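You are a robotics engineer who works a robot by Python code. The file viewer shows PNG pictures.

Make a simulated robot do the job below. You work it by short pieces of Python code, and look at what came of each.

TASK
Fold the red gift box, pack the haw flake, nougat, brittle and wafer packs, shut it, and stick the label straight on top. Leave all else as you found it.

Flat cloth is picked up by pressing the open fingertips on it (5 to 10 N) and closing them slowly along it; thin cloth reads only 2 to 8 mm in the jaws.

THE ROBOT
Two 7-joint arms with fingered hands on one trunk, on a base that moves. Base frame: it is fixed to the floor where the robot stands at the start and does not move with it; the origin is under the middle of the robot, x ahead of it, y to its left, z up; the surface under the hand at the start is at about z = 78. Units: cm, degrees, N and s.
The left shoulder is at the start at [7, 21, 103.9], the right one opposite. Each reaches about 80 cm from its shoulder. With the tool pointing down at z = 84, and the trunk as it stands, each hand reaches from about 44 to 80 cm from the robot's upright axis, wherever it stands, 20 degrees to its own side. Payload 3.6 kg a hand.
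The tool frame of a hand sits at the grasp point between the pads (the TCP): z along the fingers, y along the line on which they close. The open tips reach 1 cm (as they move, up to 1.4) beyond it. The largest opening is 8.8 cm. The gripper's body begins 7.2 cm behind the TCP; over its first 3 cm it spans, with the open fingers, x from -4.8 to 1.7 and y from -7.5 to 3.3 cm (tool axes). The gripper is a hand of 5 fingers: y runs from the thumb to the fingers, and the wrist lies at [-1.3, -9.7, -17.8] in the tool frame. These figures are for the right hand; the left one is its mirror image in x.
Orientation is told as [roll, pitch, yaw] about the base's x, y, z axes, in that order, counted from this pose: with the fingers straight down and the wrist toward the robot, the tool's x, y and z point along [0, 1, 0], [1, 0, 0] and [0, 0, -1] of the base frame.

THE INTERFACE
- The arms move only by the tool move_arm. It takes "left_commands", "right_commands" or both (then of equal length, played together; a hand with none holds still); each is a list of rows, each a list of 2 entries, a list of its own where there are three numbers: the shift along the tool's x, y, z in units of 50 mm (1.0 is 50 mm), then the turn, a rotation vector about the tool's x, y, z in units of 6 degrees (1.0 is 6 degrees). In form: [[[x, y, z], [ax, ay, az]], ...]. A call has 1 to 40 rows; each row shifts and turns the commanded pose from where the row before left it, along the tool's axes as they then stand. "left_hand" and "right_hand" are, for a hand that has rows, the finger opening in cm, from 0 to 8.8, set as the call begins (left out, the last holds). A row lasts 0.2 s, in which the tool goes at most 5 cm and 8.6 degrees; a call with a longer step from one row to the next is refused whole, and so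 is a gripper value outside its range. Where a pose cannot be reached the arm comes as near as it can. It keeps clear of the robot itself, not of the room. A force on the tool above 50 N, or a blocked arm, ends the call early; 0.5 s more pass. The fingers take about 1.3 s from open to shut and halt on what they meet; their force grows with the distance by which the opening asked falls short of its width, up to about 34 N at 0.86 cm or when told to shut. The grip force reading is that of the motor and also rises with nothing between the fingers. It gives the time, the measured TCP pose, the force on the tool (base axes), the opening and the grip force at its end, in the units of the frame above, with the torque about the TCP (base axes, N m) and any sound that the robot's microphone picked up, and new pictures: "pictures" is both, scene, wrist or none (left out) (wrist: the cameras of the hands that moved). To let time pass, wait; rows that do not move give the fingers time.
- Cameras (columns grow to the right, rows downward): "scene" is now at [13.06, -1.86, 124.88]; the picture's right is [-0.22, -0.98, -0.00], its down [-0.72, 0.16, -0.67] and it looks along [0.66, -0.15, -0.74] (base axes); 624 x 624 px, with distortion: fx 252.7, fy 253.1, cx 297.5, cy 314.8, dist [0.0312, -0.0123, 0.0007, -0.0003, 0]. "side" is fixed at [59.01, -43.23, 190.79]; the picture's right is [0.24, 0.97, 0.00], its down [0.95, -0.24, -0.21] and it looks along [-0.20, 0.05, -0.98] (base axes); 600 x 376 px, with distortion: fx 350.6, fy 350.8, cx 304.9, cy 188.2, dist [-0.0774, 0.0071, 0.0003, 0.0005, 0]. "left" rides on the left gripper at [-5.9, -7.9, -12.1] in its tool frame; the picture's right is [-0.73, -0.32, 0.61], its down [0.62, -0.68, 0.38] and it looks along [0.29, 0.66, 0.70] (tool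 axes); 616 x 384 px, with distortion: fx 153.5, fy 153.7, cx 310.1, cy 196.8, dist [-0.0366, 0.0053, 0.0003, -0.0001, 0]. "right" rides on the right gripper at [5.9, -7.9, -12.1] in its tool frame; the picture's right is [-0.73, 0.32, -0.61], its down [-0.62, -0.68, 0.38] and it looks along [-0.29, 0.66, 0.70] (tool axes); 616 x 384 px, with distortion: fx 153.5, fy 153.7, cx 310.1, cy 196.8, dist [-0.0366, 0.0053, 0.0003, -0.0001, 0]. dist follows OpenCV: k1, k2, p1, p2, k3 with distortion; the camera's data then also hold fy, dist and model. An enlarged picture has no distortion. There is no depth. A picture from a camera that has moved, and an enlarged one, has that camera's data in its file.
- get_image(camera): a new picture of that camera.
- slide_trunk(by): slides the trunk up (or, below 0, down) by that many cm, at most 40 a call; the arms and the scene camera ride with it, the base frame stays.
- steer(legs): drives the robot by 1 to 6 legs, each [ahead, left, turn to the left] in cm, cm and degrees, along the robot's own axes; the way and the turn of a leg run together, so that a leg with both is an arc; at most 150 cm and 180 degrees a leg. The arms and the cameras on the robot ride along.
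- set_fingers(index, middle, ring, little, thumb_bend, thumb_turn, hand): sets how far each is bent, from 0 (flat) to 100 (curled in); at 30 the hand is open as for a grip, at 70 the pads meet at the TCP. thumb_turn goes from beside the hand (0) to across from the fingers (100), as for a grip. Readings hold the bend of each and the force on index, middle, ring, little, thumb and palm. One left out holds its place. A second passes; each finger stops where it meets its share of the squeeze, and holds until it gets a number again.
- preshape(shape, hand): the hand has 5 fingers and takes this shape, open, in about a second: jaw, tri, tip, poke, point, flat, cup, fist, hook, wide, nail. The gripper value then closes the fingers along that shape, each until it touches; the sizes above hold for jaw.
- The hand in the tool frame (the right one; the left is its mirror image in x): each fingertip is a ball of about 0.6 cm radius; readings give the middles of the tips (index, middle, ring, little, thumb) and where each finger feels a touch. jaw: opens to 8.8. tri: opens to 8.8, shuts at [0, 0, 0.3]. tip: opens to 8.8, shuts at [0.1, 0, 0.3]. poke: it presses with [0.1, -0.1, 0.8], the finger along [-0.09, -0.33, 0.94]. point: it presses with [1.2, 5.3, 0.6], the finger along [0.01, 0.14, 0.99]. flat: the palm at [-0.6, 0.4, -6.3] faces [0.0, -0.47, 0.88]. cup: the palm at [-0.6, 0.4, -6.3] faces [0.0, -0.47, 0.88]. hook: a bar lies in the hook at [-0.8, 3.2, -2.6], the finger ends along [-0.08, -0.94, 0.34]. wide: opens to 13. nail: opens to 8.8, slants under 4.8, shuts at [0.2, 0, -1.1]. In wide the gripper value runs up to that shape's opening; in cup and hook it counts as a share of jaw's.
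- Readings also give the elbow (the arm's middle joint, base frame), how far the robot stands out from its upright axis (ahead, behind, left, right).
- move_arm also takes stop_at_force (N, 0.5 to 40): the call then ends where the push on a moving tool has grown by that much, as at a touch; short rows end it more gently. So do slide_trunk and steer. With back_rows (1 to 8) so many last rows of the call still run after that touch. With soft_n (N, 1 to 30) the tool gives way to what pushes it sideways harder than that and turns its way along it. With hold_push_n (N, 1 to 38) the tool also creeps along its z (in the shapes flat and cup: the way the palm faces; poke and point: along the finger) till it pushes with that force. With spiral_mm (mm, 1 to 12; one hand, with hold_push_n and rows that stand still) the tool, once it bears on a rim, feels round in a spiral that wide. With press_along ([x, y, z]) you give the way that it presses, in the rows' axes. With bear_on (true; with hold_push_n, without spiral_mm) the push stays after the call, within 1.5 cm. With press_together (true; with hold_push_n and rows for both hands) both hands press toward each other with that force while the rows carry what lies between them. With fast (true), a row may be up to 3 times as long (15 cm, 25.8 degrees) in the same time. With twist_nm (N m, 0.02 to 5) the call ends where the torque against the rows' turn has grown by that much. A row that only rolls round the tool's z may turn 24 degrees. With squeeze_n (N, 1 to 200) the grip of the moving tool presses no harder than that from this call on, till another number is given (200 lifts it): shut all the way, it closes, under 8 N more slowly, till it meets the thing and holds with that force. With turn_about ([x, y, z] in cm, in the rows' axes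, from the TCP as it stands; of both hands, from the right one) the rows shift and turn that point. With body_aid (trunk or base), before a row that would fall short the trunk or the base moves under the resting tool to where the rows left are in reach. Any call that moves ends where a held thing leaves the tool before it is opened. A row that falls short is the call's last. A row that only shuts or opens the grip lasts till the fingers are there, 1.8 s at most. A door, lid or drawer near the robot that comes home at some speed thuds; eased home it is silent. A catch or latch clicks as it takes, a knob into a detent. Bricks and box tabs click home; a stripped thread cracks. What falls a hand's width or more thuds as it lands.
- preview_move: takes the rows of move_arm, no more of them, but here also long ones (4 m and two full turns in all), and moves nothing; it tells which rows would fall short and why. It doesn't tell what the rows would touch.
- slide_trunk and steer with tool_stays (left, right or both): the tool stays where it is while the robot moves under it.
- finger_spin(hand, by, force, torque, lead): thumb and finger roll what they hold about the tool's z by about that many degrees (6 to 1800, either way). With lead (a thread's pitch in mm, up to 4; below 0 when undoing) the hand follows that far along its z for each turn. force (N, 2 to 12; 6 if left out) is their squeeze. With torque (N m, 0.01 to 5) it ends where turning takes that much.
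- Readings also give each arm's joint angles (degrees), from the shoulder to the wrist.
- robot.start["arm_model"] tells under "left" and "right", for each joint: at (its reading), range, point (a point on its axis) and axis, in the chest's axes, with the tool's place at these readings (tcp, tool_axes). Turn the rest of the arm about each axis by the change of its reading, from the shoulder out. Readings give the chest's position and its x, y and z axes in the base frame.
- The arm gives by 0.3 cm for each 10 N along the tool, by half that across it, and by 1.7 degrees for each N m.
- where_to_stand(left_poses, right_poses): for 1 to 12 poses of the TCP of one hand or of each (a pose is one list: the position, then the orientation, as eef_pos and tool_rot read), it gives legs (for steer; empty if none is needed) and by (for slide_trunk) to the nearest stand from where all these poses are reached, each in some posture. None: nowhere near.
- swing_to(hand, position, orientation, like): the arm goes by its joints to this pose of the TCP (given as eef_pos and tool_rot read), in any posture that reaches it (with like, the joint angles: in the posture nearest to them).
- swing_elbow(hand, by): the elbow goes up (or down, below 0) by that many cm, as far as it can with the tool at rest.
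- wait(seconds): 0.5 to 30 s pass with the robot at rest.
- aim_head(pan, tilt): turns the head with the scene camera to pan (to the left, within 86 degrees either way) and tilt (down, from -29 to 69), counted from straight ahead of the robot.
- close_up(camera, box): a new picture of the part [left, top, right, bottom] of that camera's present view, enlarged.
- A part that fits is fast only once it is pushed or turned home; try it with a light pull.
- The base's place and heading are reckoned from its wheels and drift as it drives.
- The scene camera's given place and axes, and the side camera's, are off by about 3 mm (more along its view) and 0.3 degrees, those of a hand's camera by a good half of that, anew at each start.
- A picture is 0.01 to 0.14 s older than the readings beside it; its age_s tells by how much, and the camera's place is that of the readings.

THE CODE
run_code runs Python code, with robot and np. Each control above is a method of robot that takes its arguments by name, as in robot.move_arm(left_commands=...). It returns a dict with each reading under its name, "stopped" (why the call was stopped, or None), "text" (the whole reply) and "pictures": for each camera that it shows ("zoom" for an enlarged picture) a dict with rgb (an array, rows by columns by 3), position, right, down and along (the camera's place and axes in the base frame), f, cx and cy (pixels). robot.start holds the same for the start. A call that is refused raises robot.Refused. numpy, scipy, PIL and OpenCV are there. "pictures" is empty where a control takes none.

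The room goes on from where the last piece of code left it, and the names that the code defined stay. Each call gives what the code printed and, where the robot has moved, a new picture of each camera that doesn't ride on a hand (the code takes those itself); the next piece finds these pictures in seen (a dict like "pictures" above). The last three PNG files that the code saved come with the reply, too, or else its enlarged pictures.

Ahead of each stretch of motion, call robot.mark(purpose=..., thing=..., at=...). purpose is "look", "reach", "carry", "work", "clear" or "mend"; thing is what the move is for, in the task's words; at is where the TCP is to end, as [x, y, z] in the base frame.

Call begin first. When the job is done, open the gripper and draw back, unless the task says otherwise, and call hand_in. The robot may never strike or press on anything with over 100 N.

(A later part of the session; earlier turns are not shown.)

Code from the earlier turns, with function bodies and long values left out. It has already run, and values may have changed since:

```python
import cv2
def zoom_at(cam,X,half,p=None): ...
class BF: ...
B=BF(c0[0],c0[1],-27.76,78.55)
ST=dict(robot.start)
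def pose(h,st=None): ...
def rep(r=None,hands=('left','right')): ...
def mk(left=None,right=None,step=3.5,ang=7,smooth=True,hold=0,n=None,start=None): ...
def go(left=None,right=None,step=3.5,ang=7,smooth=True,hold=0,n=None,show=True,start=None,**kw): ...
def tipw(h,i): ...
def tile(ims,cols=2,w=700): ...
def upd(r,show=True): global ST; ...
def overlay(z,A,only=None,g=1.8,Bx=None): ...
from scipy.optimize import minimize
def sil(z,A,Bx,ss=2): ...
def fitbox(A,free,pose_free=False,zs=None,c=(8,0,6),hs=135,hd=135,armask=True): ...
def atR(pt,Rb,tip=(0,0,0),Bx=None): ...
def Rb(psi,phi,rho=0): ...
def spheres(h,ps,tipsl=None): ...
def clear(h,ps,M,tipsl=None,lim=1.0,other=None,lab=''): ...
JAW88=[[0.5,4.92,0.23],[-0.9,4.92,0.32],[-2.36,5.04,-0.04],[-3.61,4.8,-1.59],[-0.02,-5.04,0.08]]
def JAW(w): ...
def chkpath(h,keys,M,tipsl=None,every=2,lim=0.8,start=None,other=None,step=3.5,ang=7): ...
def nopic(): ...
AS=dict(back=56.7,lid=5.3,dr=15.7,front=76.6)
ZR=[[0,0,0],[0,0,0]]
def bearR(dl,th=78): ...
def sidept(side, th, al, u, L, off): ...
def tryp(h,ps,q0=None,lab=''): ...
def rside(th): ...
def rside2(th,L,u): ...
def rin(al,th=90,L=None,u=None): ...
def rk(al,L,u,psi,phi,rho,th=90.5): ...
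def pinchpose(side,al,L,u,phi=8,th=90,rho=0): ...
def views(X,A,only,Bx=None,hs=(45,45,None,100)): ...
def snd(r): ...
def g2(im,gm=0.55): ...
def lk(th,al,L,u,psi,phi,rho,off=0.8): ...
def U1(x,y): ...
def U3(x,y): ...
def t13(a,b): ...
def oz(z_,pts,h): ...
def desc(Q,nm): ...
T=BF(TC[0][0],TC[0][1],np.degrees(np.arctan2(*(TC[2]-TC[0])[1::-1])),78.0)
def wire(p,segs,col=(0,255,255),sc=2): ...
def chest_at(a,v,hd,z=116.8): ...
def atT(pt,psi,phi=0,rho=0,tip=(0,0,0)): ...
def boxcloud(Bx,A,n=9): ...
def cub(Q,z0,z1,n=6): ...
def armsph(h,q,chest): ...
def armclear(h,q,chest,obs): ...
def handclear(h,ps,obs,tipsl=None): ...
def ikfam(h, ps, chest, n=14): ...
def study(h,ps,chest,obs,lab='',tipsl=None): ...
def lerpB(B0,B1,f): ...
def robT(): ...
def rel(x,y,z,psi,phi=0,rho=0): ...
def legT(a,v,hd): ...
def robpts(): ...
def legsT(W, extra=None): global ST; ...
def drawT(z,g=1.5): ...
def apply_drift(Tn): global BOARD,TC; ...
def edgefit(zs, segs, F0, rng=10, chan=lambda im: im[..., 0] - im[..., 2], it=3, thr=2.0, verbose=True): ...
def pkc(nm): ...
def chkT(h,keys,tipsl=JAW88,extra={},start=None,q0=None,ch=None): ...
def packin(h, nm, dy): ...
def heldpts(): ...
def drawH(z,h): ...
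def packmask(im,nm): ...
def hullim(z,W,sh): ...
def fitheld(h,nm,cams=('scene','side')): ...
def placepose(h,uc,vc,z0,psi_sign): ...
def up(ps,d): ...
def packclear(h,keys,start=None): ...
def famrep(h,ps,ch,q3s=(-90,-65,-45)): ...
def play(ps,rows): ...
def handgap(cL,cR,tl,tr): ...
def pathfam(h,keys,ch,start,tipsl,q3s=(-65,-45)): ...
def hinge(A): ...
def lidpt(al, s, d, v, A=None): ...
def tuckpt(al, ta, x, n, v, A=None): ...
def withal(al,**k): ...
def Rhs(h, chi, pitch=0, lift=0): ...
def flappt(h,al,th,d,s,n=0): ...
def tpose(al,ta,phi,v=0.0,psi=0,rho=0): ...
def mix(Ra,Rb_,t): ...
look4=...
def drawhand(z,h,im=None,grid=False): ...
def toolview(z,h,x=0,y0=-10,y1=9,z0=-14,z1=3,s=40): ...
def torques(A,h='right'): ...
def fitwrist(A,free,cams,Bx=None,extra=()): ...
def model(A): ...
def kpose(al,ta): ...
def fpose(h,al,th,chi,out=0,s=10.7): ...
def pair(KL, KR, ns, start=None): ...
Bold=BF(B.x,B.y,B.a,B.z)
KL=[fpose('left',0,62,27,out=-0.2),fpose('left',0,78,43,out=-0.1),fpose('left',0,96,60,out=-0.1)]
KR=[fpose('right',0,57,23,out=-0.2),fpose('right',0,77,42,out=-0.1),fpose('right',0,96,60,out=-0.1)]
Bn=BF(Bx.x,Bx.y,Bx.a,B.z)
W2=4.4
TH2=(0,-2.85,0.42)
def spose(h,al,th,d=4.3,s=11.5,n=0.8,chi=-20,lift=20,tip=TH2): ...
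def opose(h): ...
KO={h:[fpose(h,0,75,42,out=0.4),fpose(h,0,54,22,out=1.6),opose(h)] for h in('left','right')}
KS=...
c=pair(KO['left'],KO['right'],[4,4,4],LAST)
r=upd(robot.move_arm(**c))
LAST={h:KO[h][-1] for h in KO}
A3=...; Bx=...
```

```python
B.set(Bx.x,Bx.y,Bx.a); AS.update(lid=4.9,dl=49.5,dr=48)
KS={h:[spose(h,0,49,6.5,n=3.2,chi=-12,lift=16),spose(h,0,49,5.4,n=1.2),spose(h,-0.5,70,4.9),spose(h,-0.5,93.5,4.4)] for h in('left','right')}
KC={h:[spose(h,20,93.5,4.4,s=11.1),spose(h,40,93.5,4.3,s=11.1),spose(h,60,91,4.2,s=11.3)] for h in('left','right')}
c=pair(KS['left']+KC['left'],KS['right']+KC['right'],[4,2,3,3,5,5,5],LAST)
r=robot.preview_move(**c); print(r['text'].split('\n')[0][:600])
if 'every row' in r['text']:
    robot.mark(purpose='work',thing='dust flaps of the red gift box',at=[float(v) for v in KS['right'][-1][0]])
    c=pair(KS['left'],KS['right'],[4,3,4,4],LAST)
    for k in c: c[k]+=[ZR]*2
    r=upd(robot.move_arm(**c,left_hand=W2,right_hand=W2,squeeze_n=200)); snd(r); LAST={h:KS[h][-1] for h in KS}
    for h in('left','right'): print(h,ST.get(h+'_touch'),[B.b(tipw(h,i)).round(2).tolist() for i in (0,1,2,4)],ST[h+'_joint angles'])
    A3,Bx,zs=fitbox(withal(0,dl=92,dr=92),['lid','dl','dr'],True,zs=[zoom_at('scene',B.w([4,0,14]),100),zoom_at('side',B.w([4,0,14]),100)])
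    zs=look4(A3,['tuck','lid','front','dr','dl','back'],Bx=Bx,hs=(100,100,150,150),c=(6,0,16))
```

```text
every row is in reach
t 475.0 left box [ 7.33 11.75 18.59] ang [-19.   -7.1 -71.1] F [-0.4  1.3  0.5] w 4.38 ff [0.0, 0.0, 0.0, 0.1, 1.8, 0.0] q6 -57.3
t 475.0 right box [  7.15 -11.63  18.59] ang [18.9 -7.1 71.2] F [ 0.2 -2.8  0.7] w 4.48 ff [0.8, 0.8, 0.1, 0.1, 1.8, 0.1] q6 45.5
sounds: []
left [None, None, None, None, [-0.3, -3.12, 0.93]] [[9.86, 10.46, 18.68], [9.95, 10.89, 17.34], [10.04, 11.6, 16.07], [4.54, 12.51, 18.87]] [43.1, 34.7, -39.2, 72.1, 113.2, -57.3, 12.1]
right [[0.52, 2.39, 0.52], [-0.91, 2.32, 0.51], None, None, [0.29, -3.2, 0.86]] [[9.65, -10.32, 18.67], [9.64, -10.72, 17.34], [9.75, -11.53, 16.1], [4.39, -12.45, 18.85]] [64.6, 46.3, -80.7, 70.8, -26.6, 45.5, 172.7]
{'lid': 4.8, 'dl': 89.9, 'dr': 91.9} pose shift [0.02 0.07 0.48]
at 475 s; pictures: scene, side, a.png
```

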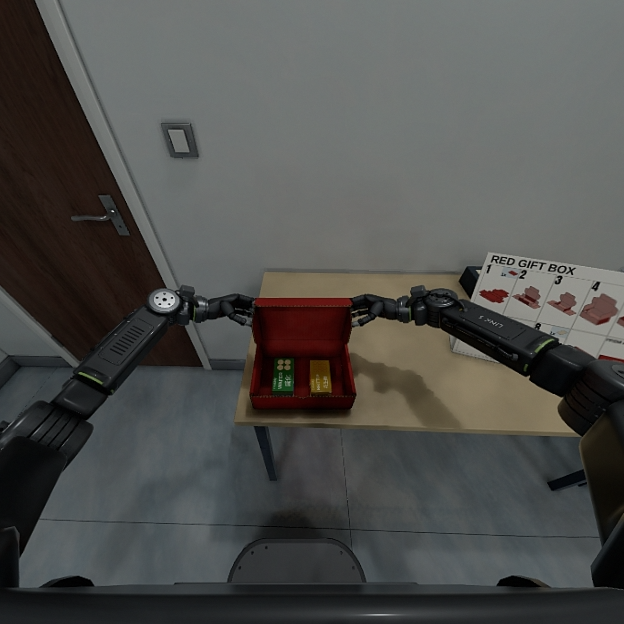

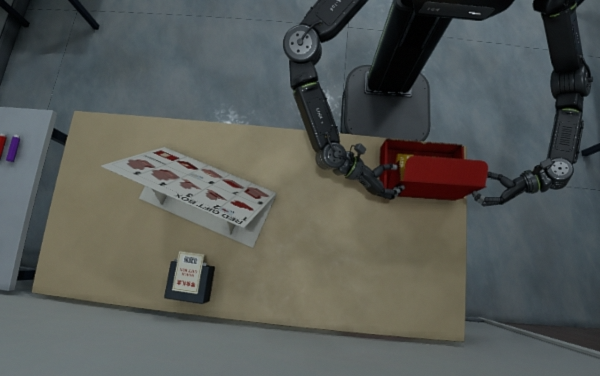

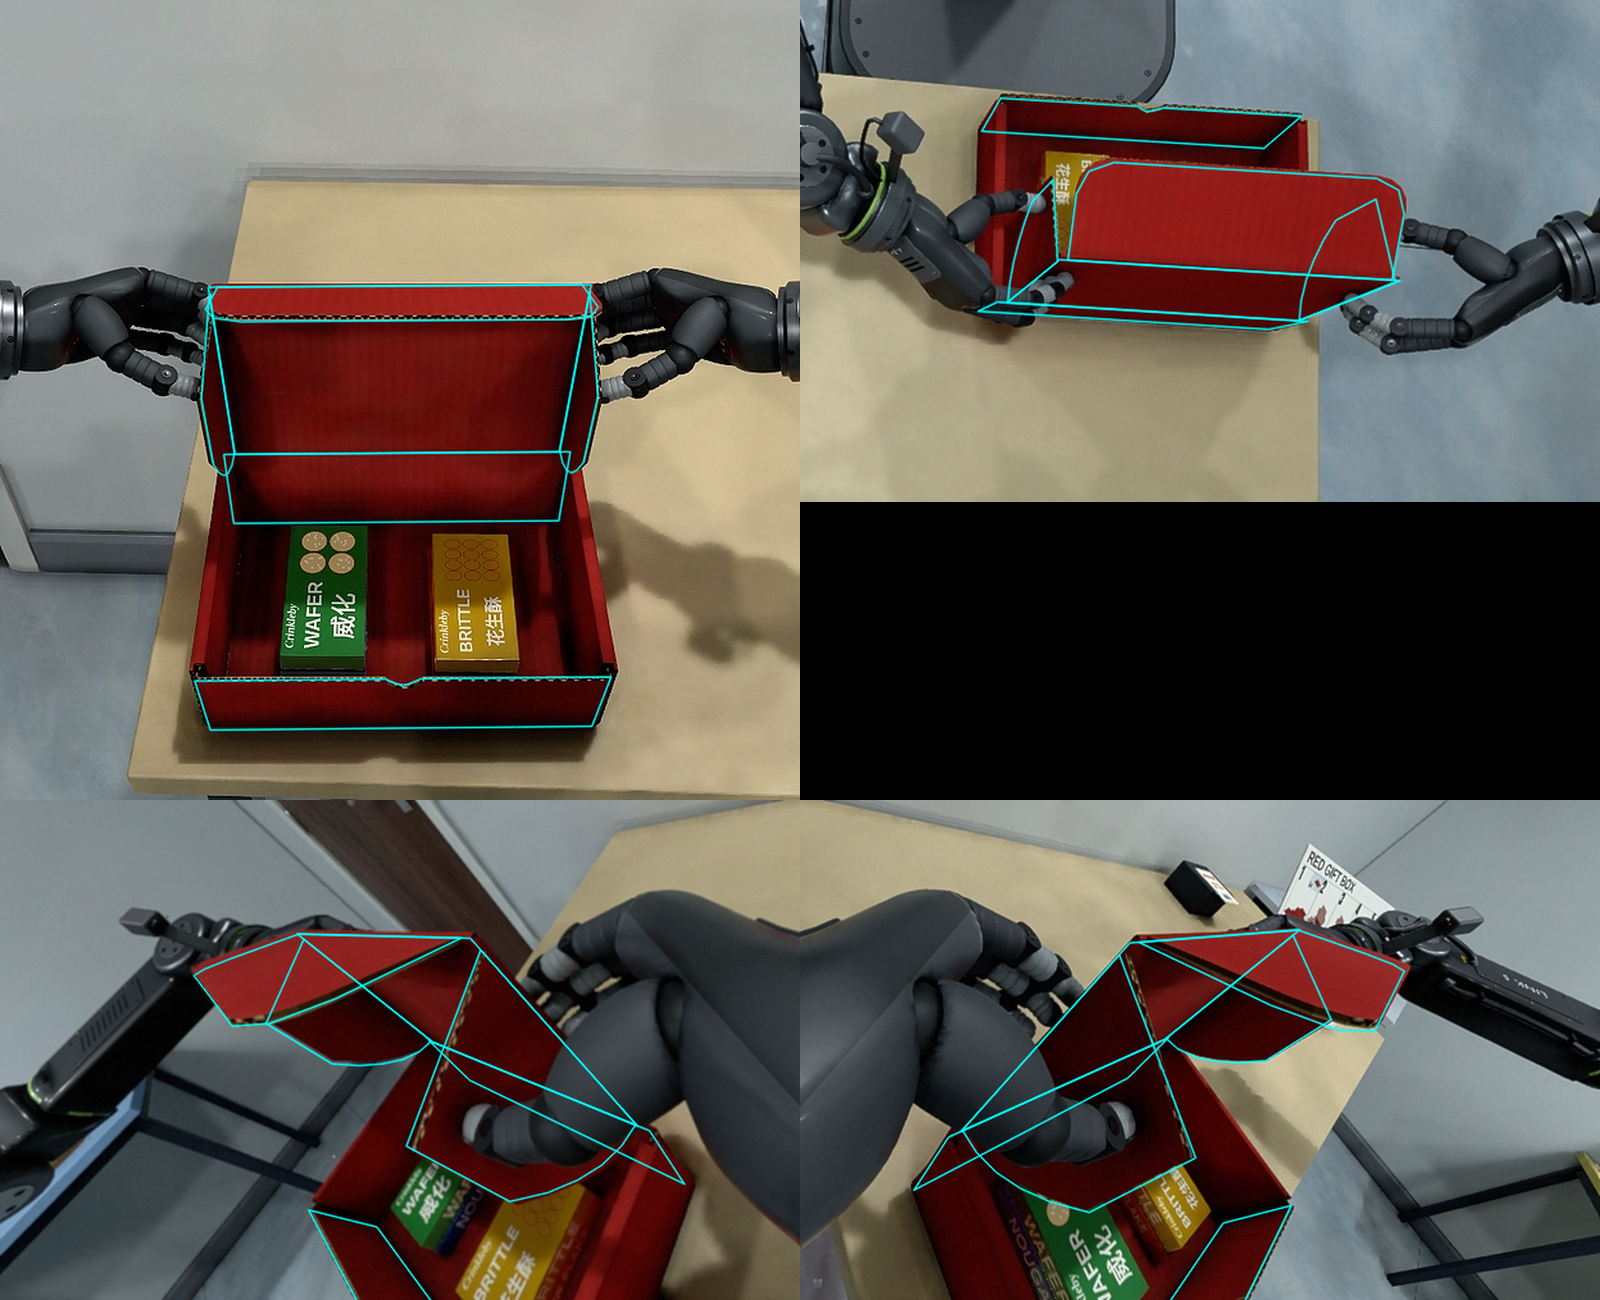

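```python
KC={h:[spose(h,7,96.5,4.4,s=11.3,n=0.7),spose(h,20,97,4.4,s=11.0,n=0.7),spose(h,33,97,4.35,s=11.0,n=0.7),spose(h,46,96,4.3,s=11.1,n=0.7),spose(h,60,93,4.2,s=11.3,n=0.7)] for h in('left','right')}
c=pair(KC['left'],KC['right'],[3,5,5,5,5],LAST)
r=robot.preview_move(**c); print(r['text'].split('\n')[0][:600])
if 'every row' in r['text']:
    robot.mark(purpose='work',thing='lid of the red gift box',at=[float(v) for v in KC['right'][-1][0]])
    r=upd(robot.move_arm(**c,stop_at_force=9)); snd(r); LAST={h:KC[h][-1] for h in KC}
    for h in('left','right'): print(h,ST.get(h+'_touch'),[B.b(tipw(h,i)).round(2).tolist() for i in (0,1,2,4)],ST[h+'_joint angles'])
    A3,Bx,zs=fitbox(withal(58,dl=92,dr=92),['lid','tuck','back'],True,zs=[zoom_at('scene',B.w([0,0,8]),90),zoom_at('side',B.w([0,0,8]),80)])
    zs=look4(A3,['tuck','lid','front','dr','dl','back'],Bx=Bx,hs=(80,80,150,150),c=(0,0,9))
```

```text
every row is in reach
t 480.5 left box [-1.42 11.63 11.65] ang [-29.3  49.1 -45.9] F [0.3 2.1 0.9] w 4.42 ff [1.0, 0.1, 0.0, 0.0, 1.6, 0.0] q6 -54.3
t 480.5 right box [ -1.71 -11.44  11.58] ang [29.6 49.  45.7] F [ 0.6 -0.6  0.6] w 4.43 ff [1.6, 0.1, 0.0, 0.1, 1.6, 0.0] q6 43.8
sounds: []
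left [[-0.63, 2.37, 0.56], None, None, None, [-0.29, -3.24, 1.03]] [[-0.25, 10.35, 13.9], [0.88, 10.65, 13.15], [2.11, 11.48, 12.76], [-3.04, 12.37, 9.36]] [8.2, 25.0, -12.7, 87.0, 122.6, -54.3, -65.8]
right [[0.62, 2.5, 0.45], None, None, None, [0.38, -3.14, 0.85]] [[-0.55, -10.13, 13.79], [0.74, -10.58, 13.0], [1.75, -11.33, 12.61], [-3.41, -12.13, 9.29]] [21.6, 47.1, -45.3, 85.2, -13.8, 43.8, 88.4]
{'lid': 53.7, 'tuck': 61.4, 'back': 90.9} pose shift [-0.37  0.11  0.15]
at 480 s; pictures: scene, side, a.png
```

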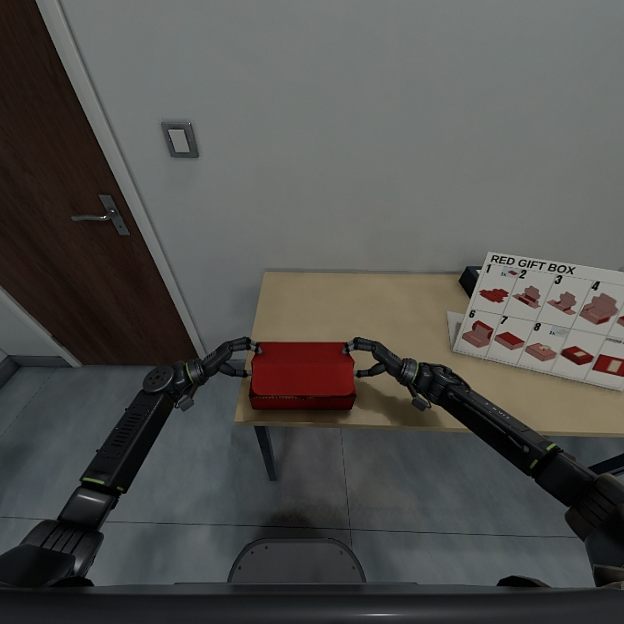

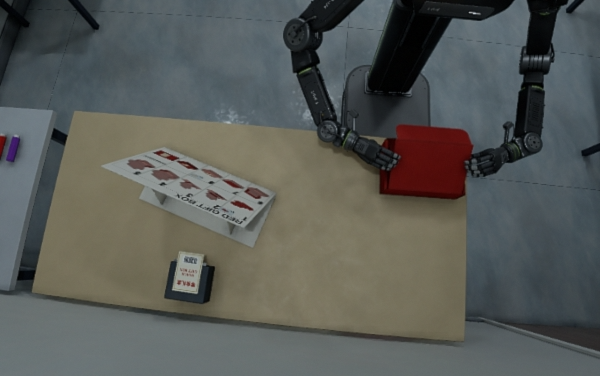

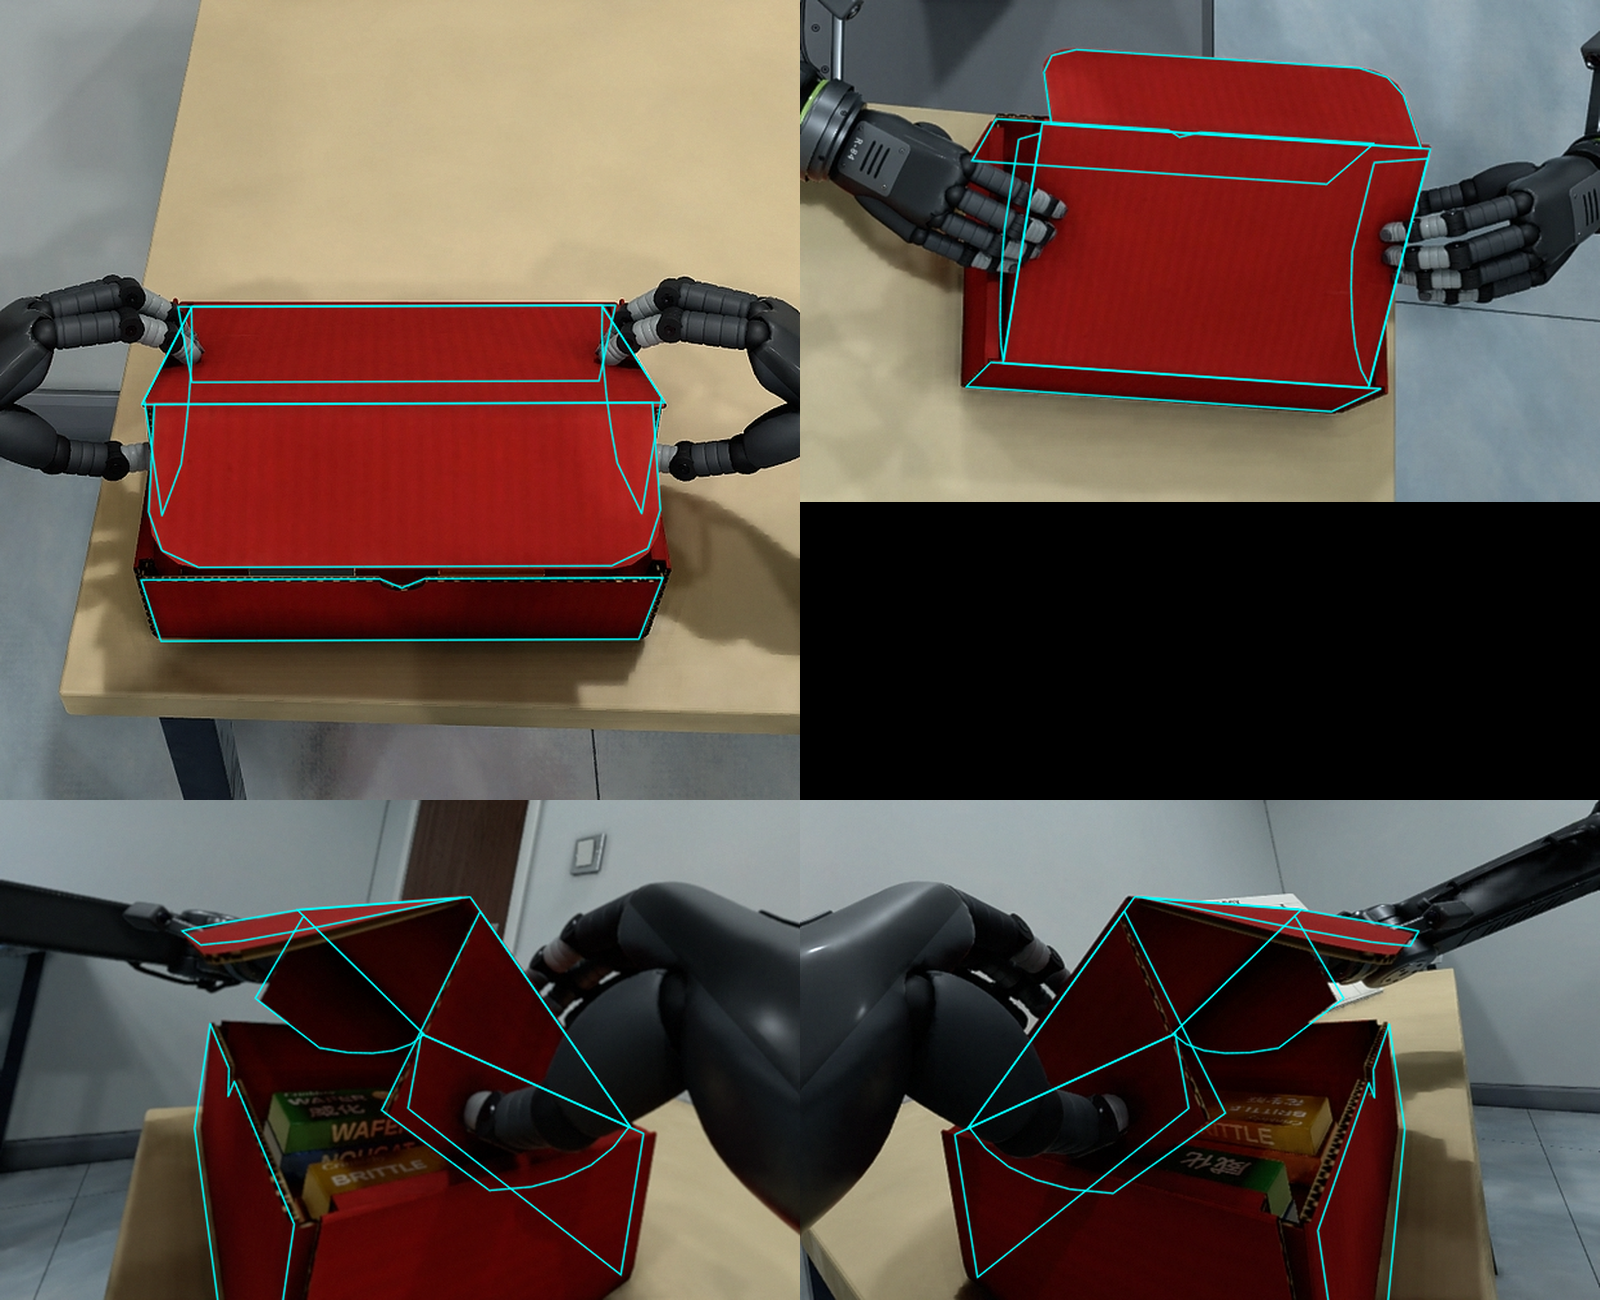

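```python
def mask2(z):
    im=z['rgb'].astype(float); hsv=cv2.cvtColor(im.astype(np.uint8),cv2.COLOR_RGB2HSV).astype(float); H,S,V=hsv[...,0]*2,hsv[...,1]/255,hsv[...,2]
    red=((H<14)|(H>340))&(S>0.55)&(V>12); m=np.where(red,1.0,-1.0); m[(~red)&((V<55)|(S>0.6))]=0; return m
def fit4(A,free,zs,w=None,pose_free=True):
    Ms=[mask2(z) for z in zs]; w=w or [1]*len(zs)
    def un(x):
        A2={**A,**dict(zip(free,x))}
        if not pose_free: return A2,B
        o=B.w([x[-3]/4,x[-2]/4,0]); return A2,BF(o[0],o[1],B.a+x[-1],B.z)
    def f(x):
        A2,Bx=un(x); return -sum((sil(z,A2,Bx)*m).sum()*k for z,m,k in zip(zs,Ms,w))
    x=np.array([A.get(k,0) for k in free]+([0,0,0] if pose_free else []),float)
    for sc in(3,1.2): x=minimize(f,x,method='Nelder-Mead',options=dict(initial_simplex=np.vstack([x,x+sc*np.eye(len(x))]),xatol=0.1,fatol=3,maxfev=700)).x
    A2,Bx=un(x); print({k:round(float(A2[k]),1) for k in free},'shift',(x[-3:]/[4,4,1]).round(2) if pose_free else '','al',round(A2['lid']+A2['back']-90,1)); return A2,Bx
Z4=[zoom_at('scene',B.w([0,0,8]),80),zoom_at('side',B.w([0,0,8]),70),zoom_at('right',B.w([-2,0,8]),150),zoom_at('left',B.w([-2,0,8]),150)]
A4,Bx=fit4({**A3,'tuck':65},['lid','tuck','back','front'],Z4)
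tile([overlay(z,A4,['tuck','lid','front','back','or','ol'],Bx=Bx,g=2) for z in Z4],w=800).save('a.png')
```

```text
{'lid': 53.6, 'tuck': 62.7, 'back': 91.2, 'front': 89.2} shift [-0.18  0.09 -0.28] al 54.7
at 480 s; pictures: a.png
```

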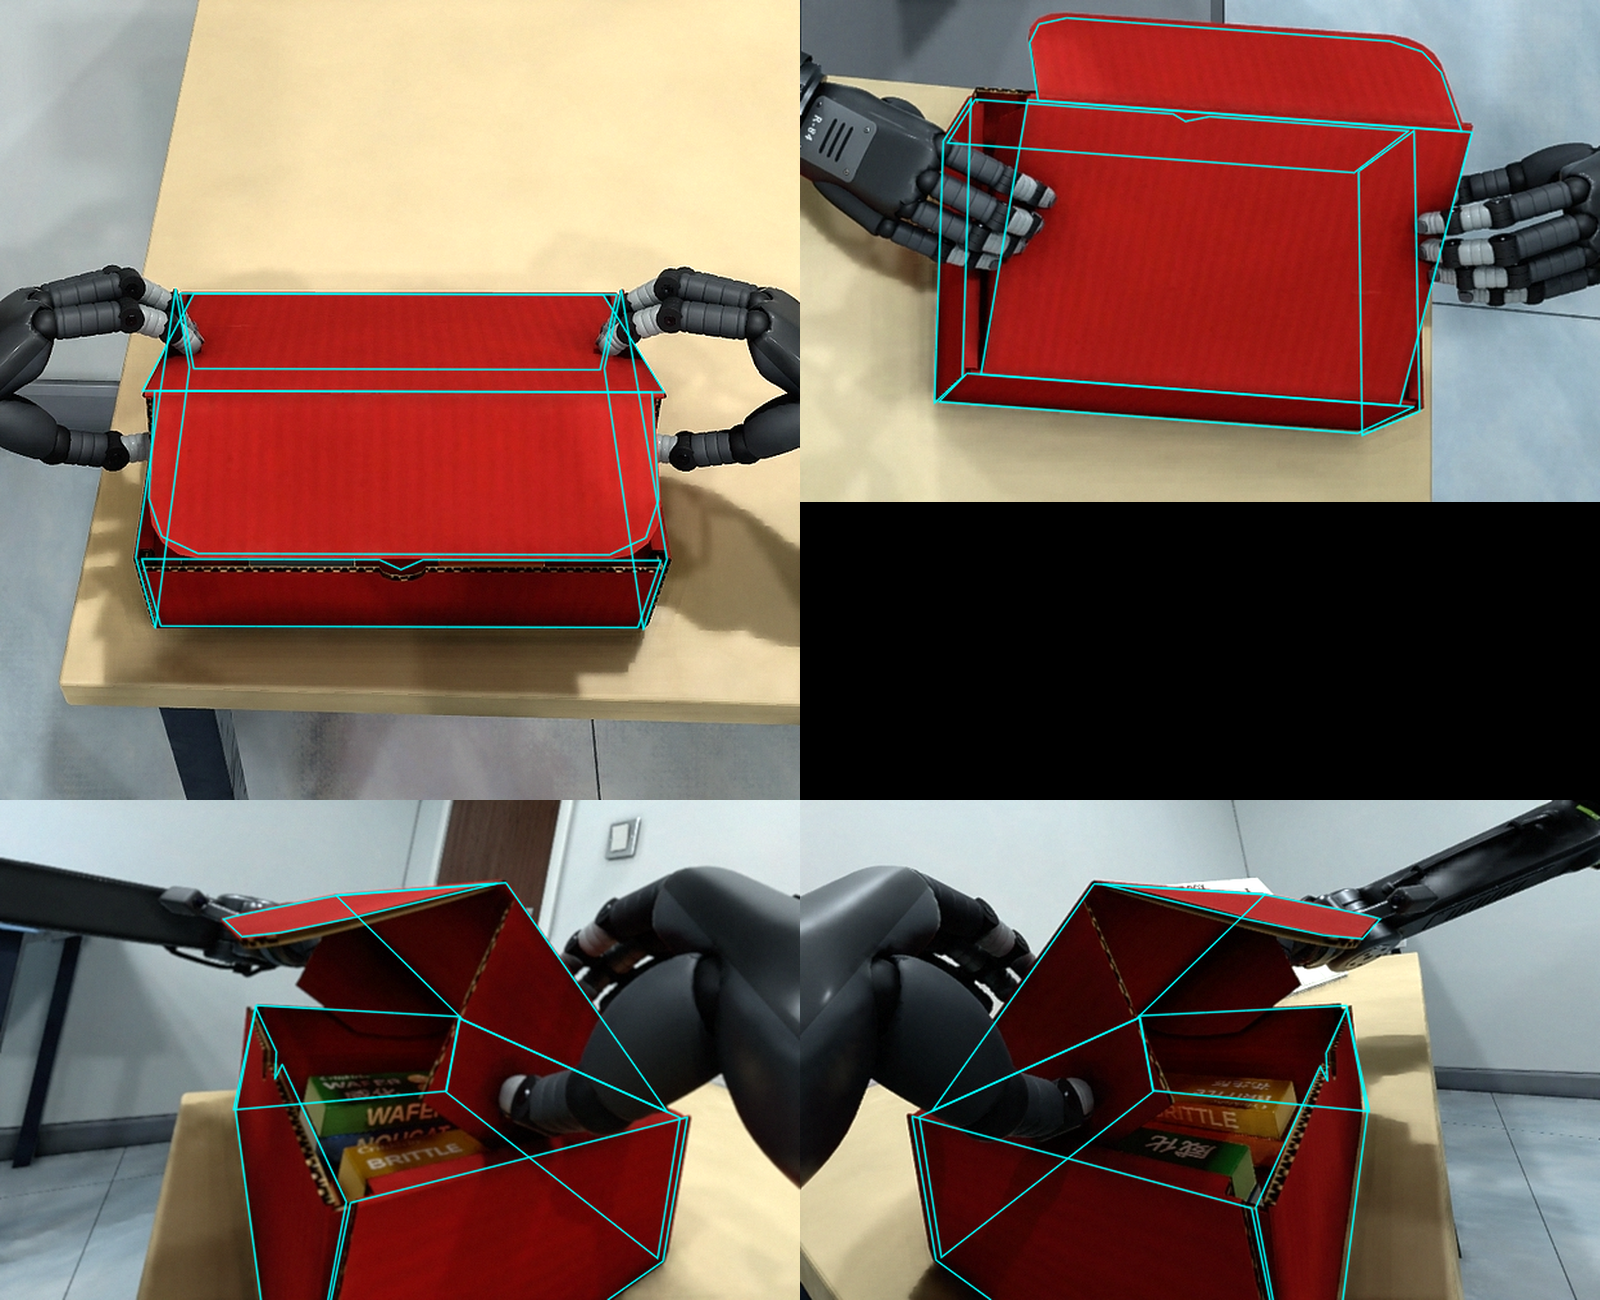

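```python
B.set(Bx.x,Bx.y,Bx.a); AS.update(back=91.0,front=86.5,lid=53.7,tuck=63,dl=90,dr=90)
TT=np.array([0,-5.02,0.15]); TI=np.array([0.47,4.93,0.2]); RB=0.8
from scipy.optimize import brentq
def cpose_from(Pt,al,rho,psi,gapf=0):
    # thumb centre at Pt; pitch chosen so that the index rests on the lid
    H=hinge(AS); a=np.radians(al); nl=np.array([np.cos(a),np.sin(a)])
    def g(phi): X=Pt+Rb(psi,phi,rho)@(TI-TT); return (X[[0,2]]-H)@nl-RB-gapf
    phi=brentq(g,-40,60); X=Pt+Rb(psi,phi,rho)@(TI-TT); s=(X[[0,2]]-H)@[-np.sin(a),np.cos(a)]
    return atR(Pt,Rb(psi,phi,rho),TT),round(phi,1),round(s,1)
def cpose(al,ta,x,v=-1,rho=30,psi=0,gap=0,gapf=0): return cpose_from(tuckpt(al,ta,x,RB+gap,v),al,rho,psi,gapf)
SK=[(54.7,63,5.9,0.5,0.3),(56.5,80,5.7,0,0),(58.5,95,5.5,0,0),(60.5,107,5.3,0,0),(68,104,4.2,0,0)]
for rho in(30,):
    q=np.array([60,30,-70,100,30,-60,90.]); CS=[]
    for al,ta,x,g,gf in SK:
        ps,phi,s=cpose(al,ta,x,rho=rho,gap=g,gapf=gf); CS.append(ps); q=tryp('right',ps,q,lab=str((al,ta,phi,s))); clear('right',ps,model(withal(al,tuck=ta)),JAW88,lim=1.5,other=spheres('left',pose('left'))[:2],lab='    ')
    for al,ta,Pt in[(78,96,(-8.9,-1,9.25)),(90,90,(-9.2,-1,9.0))]:
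        ps,phi,s=cpose_from(np.array(Pt),al,rho,0); CS.append(ps); q=tryp('right',ps,q,lab=str((al,ta,phi,s))); clear('right',ps,model(withal(al,tuck=ta)),JAW88,lim=1.5,lab='    ')
R0=LAST['right'][1]
KR=[up(LAST['right'],[0,-3.0,1.2]),(B.w([-4,-14.5,16.5]),mix(R0,CS[0][1],0.5)),(CS[0][0]+B.R@[0,-4.5,3.0],mix(R0,CS[0][1],0.92)),CS[0]]
chkpath('right',KR,model(AS),lambda f:JAW(min(8.8,4.4+f*14)),lim=1.5,start=LAST['right'],step=1.5)
r=robot.preview_move(**mk(None,KR+CS[1:],step=2,start=LAST)); print(r['text'].split('\n')[0][:600])
```

```text
(54.7, 63, -1.0, np.float64(11.5)) [-5.7 -1.1 15. ] [ 71.  45. -94. 126.  29. -58. 108.] e0.00 m18
     ring3-lid -0.7, middle3-lid -0.4, little3-lid -0.2, ring2-lid 0.1, index3-lid 0.3, little2-lid 0.4, middle2-lid 0.5, thumb3-tuck 0.5, index2-lid 1.1
(56.5, 80, 4.5, np.float64(9.8)) [-4.7 -1.1 13.1] [ 60.  44. -88. 124.  18. -57. 104.] e0.00 m20
     ring3-lid -0.7, middle3-lid -0.6, little3-lid -0.5, ring2-lid -0.2, index3-lid -0.0, thumb3-tuck 0.0, little2-lid 0.1, middle2-lid 0.2, palm-tuck 0.4
(58.5, 95, 7.0, np.float64(8.4)) [-3.7 -1.1 11.9] [ 53.  43. -82. 122.  14. -56. 100.] e0.00 m22
     ring3-lid -0.7, middle3-lid -0.6, little3-lid -0.5, ring2-lid -0.2, index3-lid -0.0, thumb3-tuck 0.0, little2-lid 0.1, palm-tuck 0.1, palm-lid 0.1
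(60.5, 107, 7.2, np.float64(7.1)) [-2.7 -1.1 11. ] [ 50.  42. -80. 119.  14. -54.  97.] e0.00 m25
     thumb1-tuck -1.0, thumb1-lid -1.0, ring3-lid -0.7, middle3-lid -0.7, little3-lid -0.5, thumb2-tuck -0.4, ring2-lid -0.2, index3-lid -0.0, thumb3-tuck -0.0
(68, 104, 7.5, np.float64(6.9)) [-3.1 -1.1 10.1] [ 47.  42. -77. 119.  12. -54.  96.] e0.00 m25
     thumb1-lid -1.0, thumb1-tuck -1.0, middle3-lid -0.7, thumb2-lid -0.7, thumb2-tuck -0.7, ring3-lid -0.6, little3-lid -0.5, ring2-lid -0.2, thumb3-tuck -0.1
(78, 96, 1.7, np.float64(7.3)) [-3.9 -1.1  9.5] [ 53.  42. -83. 118.  19. -54.  99.] e0.00 m26
     middle3-lid -0.8, ring3-lid -0.7, little3-lid -0.5, ring2-lid -0.3, index3-lid -0.0, thumb2-tuck 0.2, thumb2-lid 0.2, middle2-lid 0.2, thumb3-tuck 0.2
(90, 90, -5.4, np.float64(7.2)) [-4.2 -1.1  8.7] [ 58.  42. -87. 115.  30. -53.  98.] e0.00 m28
     middle3-lid -0.8, ring3-lid -0.8, little3-lid -0.5, ring2-lid -0.3, index3-lid -0.0, middle2-lid 0.1, little2-lid 0.3, index2-lid 0.9, thumb3-front 0.9
right 19 rows; near: {'lid': (-0.7, 'ring3', '19/19'), 'dr': (0.1, 'middle3', '1/19'), 'or': (1.2, 'thumb3', '1/19'), 'ir': (1.3, 'thumb3', '1/19'), 'tuck': (0.5, 'thumb3', '19/19')}
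every row is in reach
at 480 s; pictures: scene, side
```

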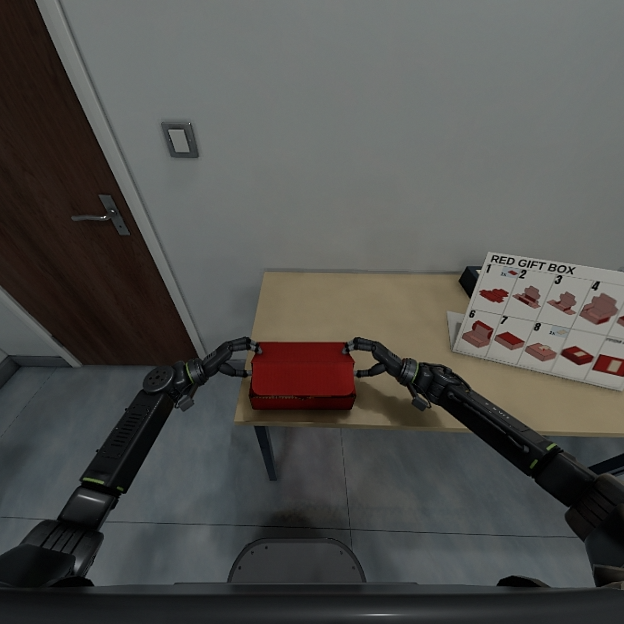

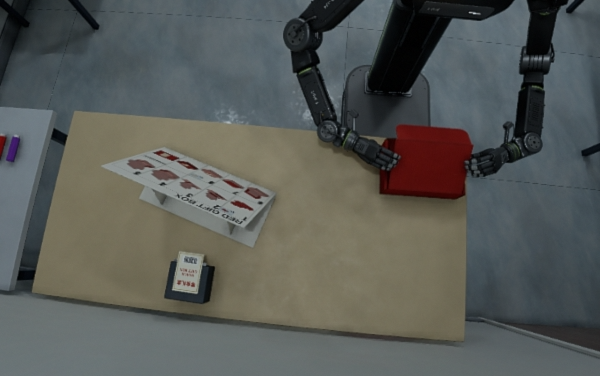

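```python
def cpose_from(Pt,al,rho,psi,gapf=0):
    H=hinge(AS); a=np.radians(al); nl=np.array([np.cos(a),np.sin(a)]); J=JAW(W3)*[1,1,1]-[0,0,0.08]
    def g(phi): X=Pt+(J[:4]-J[4])@Rb(psi,phi,rho).T; return ((X[:,[0,2]]-H)@nl).min()-RB-gapf
    phi=brentq(g,-40,60); X=Pt+Rb(psi,phi,rho)@(J[1]-J[4]); s=(X[[0,2]]-H)@[-np.sin(a),np.cos(a)]
    return atR(Pt,Rb(psi,phi,rho),J[4]),round(phi,1),round(float(s),1)
W3=8.0
SK=[(54.7,63,5.9,0.5,0.4),(56.5,80,5.7,0,0),(58.5,95,5.4,0,0),(60.5,107,5.1,0,0),(68,105,4.0,0,0)]
for rho in(15,):
    q=np.array([60,30,-70,100,30,-60,90.]); CS=[]
    for al,ta,x,g,gf in SK:
        ps,phi,s=cpose(al,ta,x,v=0,rho=rho,gap=g,gapf=gf); CS.append(ps); q=tryp('right',ps,q,lab=str((al,ta,phi,s))); print('     K in tool',((B.w(lidpt(al,15.75,0,0))-ps[0])@ps[1]).round(1)); clear('right',ps,model(withal(al,tuck=ta)),JAW(W3),lim=1.5,other=spheres('left',pose('left'))[:2],lab='    ')
    for al,ta,Pt in[(78,96,(-8.9,0,9.3)),(90,90,(-9.2,0,9.0))]:
        ps,phi,s=cpose_from(np.array(Pt),al,rho,0); CS.append(ps); q=tryp('right',ps,q,lab=str((al,ta,phi,s))); clear('right',ps,model(withal(al,tuck=ta)),JAW(W3),lim=1.5,lab='    ')
KR=[up(LAST['right'],[0,-3.0,1.6]),(B.w([-4,-14.5,17]),mix(R0,CS[0][1],0.5)),(CS[0][0]+B.R@[0,-4.5,3.0],mix(R0,CS[0][1],0.92)),CS[0]]
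chkpath('right',KR,model(AS),lambda f:JAW(min(W3,4.4+f*14)),lim=1.5,start=LAST['right'],step=1.5)
r=robot.preview_move(**mk(None,KR+CS[1:],step=2,start=LAST)); print(r['text'].split('\n')[0][:600])
```

```text
(54.7, 63, 7.1, 12.5) [-6.1 -0.  15.7] [  97.   28. -120.  128.   27.  -70.  126.] e0.00 m11
     K in tool [ 0.2  1.3 -0.7]
     middle3-lid 0.3, ring3-lid 0.4, thumb3-tuck 0.4, index3-lid 0.6, little3-lid 1.1, ring2-lid 1.2, middle2-lid 1.2
(56.5, 80, 12.3, 10.8) [-5.2 -0.  13.7] [  90.   29. -119.  126.   17.  -73.  125.] e0.00 m8
     K in tool [ 0.6  0.5 -2.3]
     thumb3-tuck -0.1, middle3-lid -0.1, ring3-lid -0.0, index3-lid 0.2, little3-lid 0.6, ring2-lid 0.8, middle2-lid 0.8, index2-lid 1.1, thumb2-tuck 1.1
(58.5, 95, 14.1, 9.3) [-4.1 -0.  12.5] [  83.   30. -115.  124.   12.  -73.  121.] e0.00 m8
     K in tool [ 0.9 -0.5 -3.3]
     thumb3-tuck -0.1, middle3-lid -0.1, ring3-lid -0.0, index3-lid 0.2, little3-lid 0.6, thumb2-tuck 0.8, ring2-lid 0.8, middle2-lid 0.8, index2-lid 1.1
(60.5, 107, 13.3, 8.0) [-3.1 -0.  11.6] [  79.   31. -111.  121.   12.  -71.  117.] e0.00 m10
     K in tool [ 1.1 -1.7 -4. ]
     middle3-lid -0.1, thumb3-tuck -0.1, ring3-lid -0.0, thumb1-tuck 0.2, index3-lid 0.2, thumb1-lid 0.3, thumb2-tuck 0.4, thumb2-lid 0.6, little3-lid 0.7
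(68, 105, 12.8, 7.7) [-3.4 -0.  10.6] [  76.   32. -110.  120.   11.  -71.  116.] e0.00 m10
     K in tool [ 0.9 -2.5 -3.3]
     middle3-lid -0.1, thumb1-tuck -0.1, thumb1-lid -0.1, thumb3-tuck -0.1, ring3-lid -0.0, thumb2-tuck 0.1, thumb2-lid 0.1, index3-lid 0.3, little3-lid 0.8
(78, 96, 6.5, 8.0) [-4.3 -0.   9.9] [  80.   31. -112.  119.   19.  -68.  116.] e0.00 m13
     middle3-lid -0.1, ring3-lid -0.1, index3-lid 0.3, thumb3-tuck 0.5, thumb2-lid 0.5, thumb2-tuck 0.5, thumb3-lid 0.5, little3-lid 0.9, ring2-lid 0.9
(90, 90, -1.7, 8.0) [-4.6 -0.   9. ] [  80.   31. -110.  116.   30.  -64.  111.] e0.00 m17
     ring3-lid -0.1, middle3-lid -0.1, index3-lid 0.4, ring2-lid 0.9, middle2-lid 1.0, little3-lid 1.0, thumb3-front 1.1, thumb3-lid 1.2, thumb3-tuck 1.2
right 20 rows; near: {'lid': (-0.0, 'index3', '1/20'), 'dr': (0.2, 'middle3', '1/20'), 'or': (1.3, 'thumb3', '1/20'), 'ir': (1.4, 'thumb3', '1/20'), 'tuck': (0.4, 'thumb3', '20/20')}
every row is in reach
at 480 s; pictures: scene, side
```

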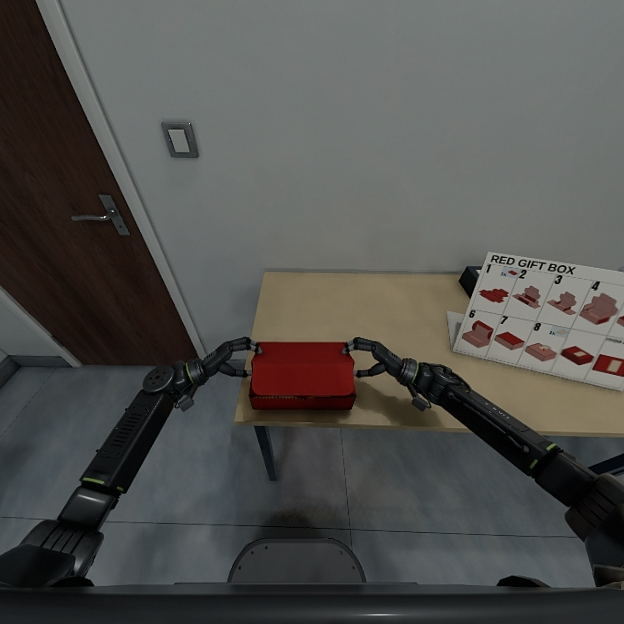

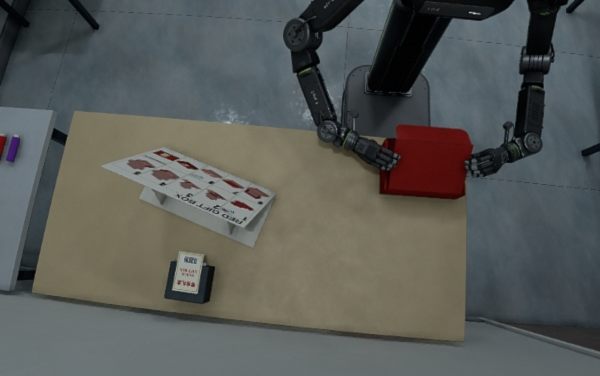

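```python
robot.mark(purpose='reach',thing='tuck flap of the red gift box',at=[float(v) for v in CS[0][0]])
r=go(right=KR[:1],step=1.5,start=LAST,show=False)
r=go(right=KR[1:],step=2.5,start={'right':KR[0]},right_hand=W3,hold=1); snd(r); rep(None,['left']); LAST['right']=CS[0]
print(ST['right_joint angles'],[B.b(tipw('right',i)).round(2).tolist() for i in (0,1,2,4)],ST['right_fingertips'])
def four(c=(0,0,8)): return [zoom_at('scene',B.w(c),80),zoom_at('side',B.w(c),70),zoom_at('right',B.w([-5,0,8]),170),zoom_at('left',B.w([-3,0,9]),150)]
Z4=four(); A4,Bx=fit4(AS,['lid','tuck','back'],Z4,w=[1,1,0.3,1])
tile([overlay(z,A4,['tuck','lid','front','or','ol'],Bx=Bx,g=2) for z in Z4],w=800).save('a.png')
```

```text
t 485.8 right box [-6.26  0.04 15.56] ang [ 0.1  7.4 15. ] F [ 0.1  0.  -0.5] w 8.1 ff [0.1, 0.1, 0.0, 0.1, 0.0, 0.0] q6 -77.4
sounds: []
t 485.8 left box [-1.3  11.57 11.66] ang [-29.   49.2 -45.9] F [ 0.4 -0.4  1.9] w 4.44 ff [1.6, 0.0, 0.0, 0.0, 0.7, 0.1] q6 -53.6
[80.2, 33.8, -103.3, 129.1, 24.3, -77.4, 111.4] [[-1.8, 0.64, 15.86], [-1.58, -0.69, 15.55], [-1.56, -2.18, 15.43], [-10.94, 0.1, 14.74]] [[0.5, 4.47, 0.42], [-0.87, 4.64, 0.4], [-2.34, 4.64, 0.13], [-3.61, 4.51, -1.4], [0.01, -4.74, 0.22]]
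{'lid': 53.3, 'tuck': 63.4, 'back': 90.8} shift [-0.11  0.03  0.73] al 54.1
at 486 s; pictures: scene, side, a.png
```

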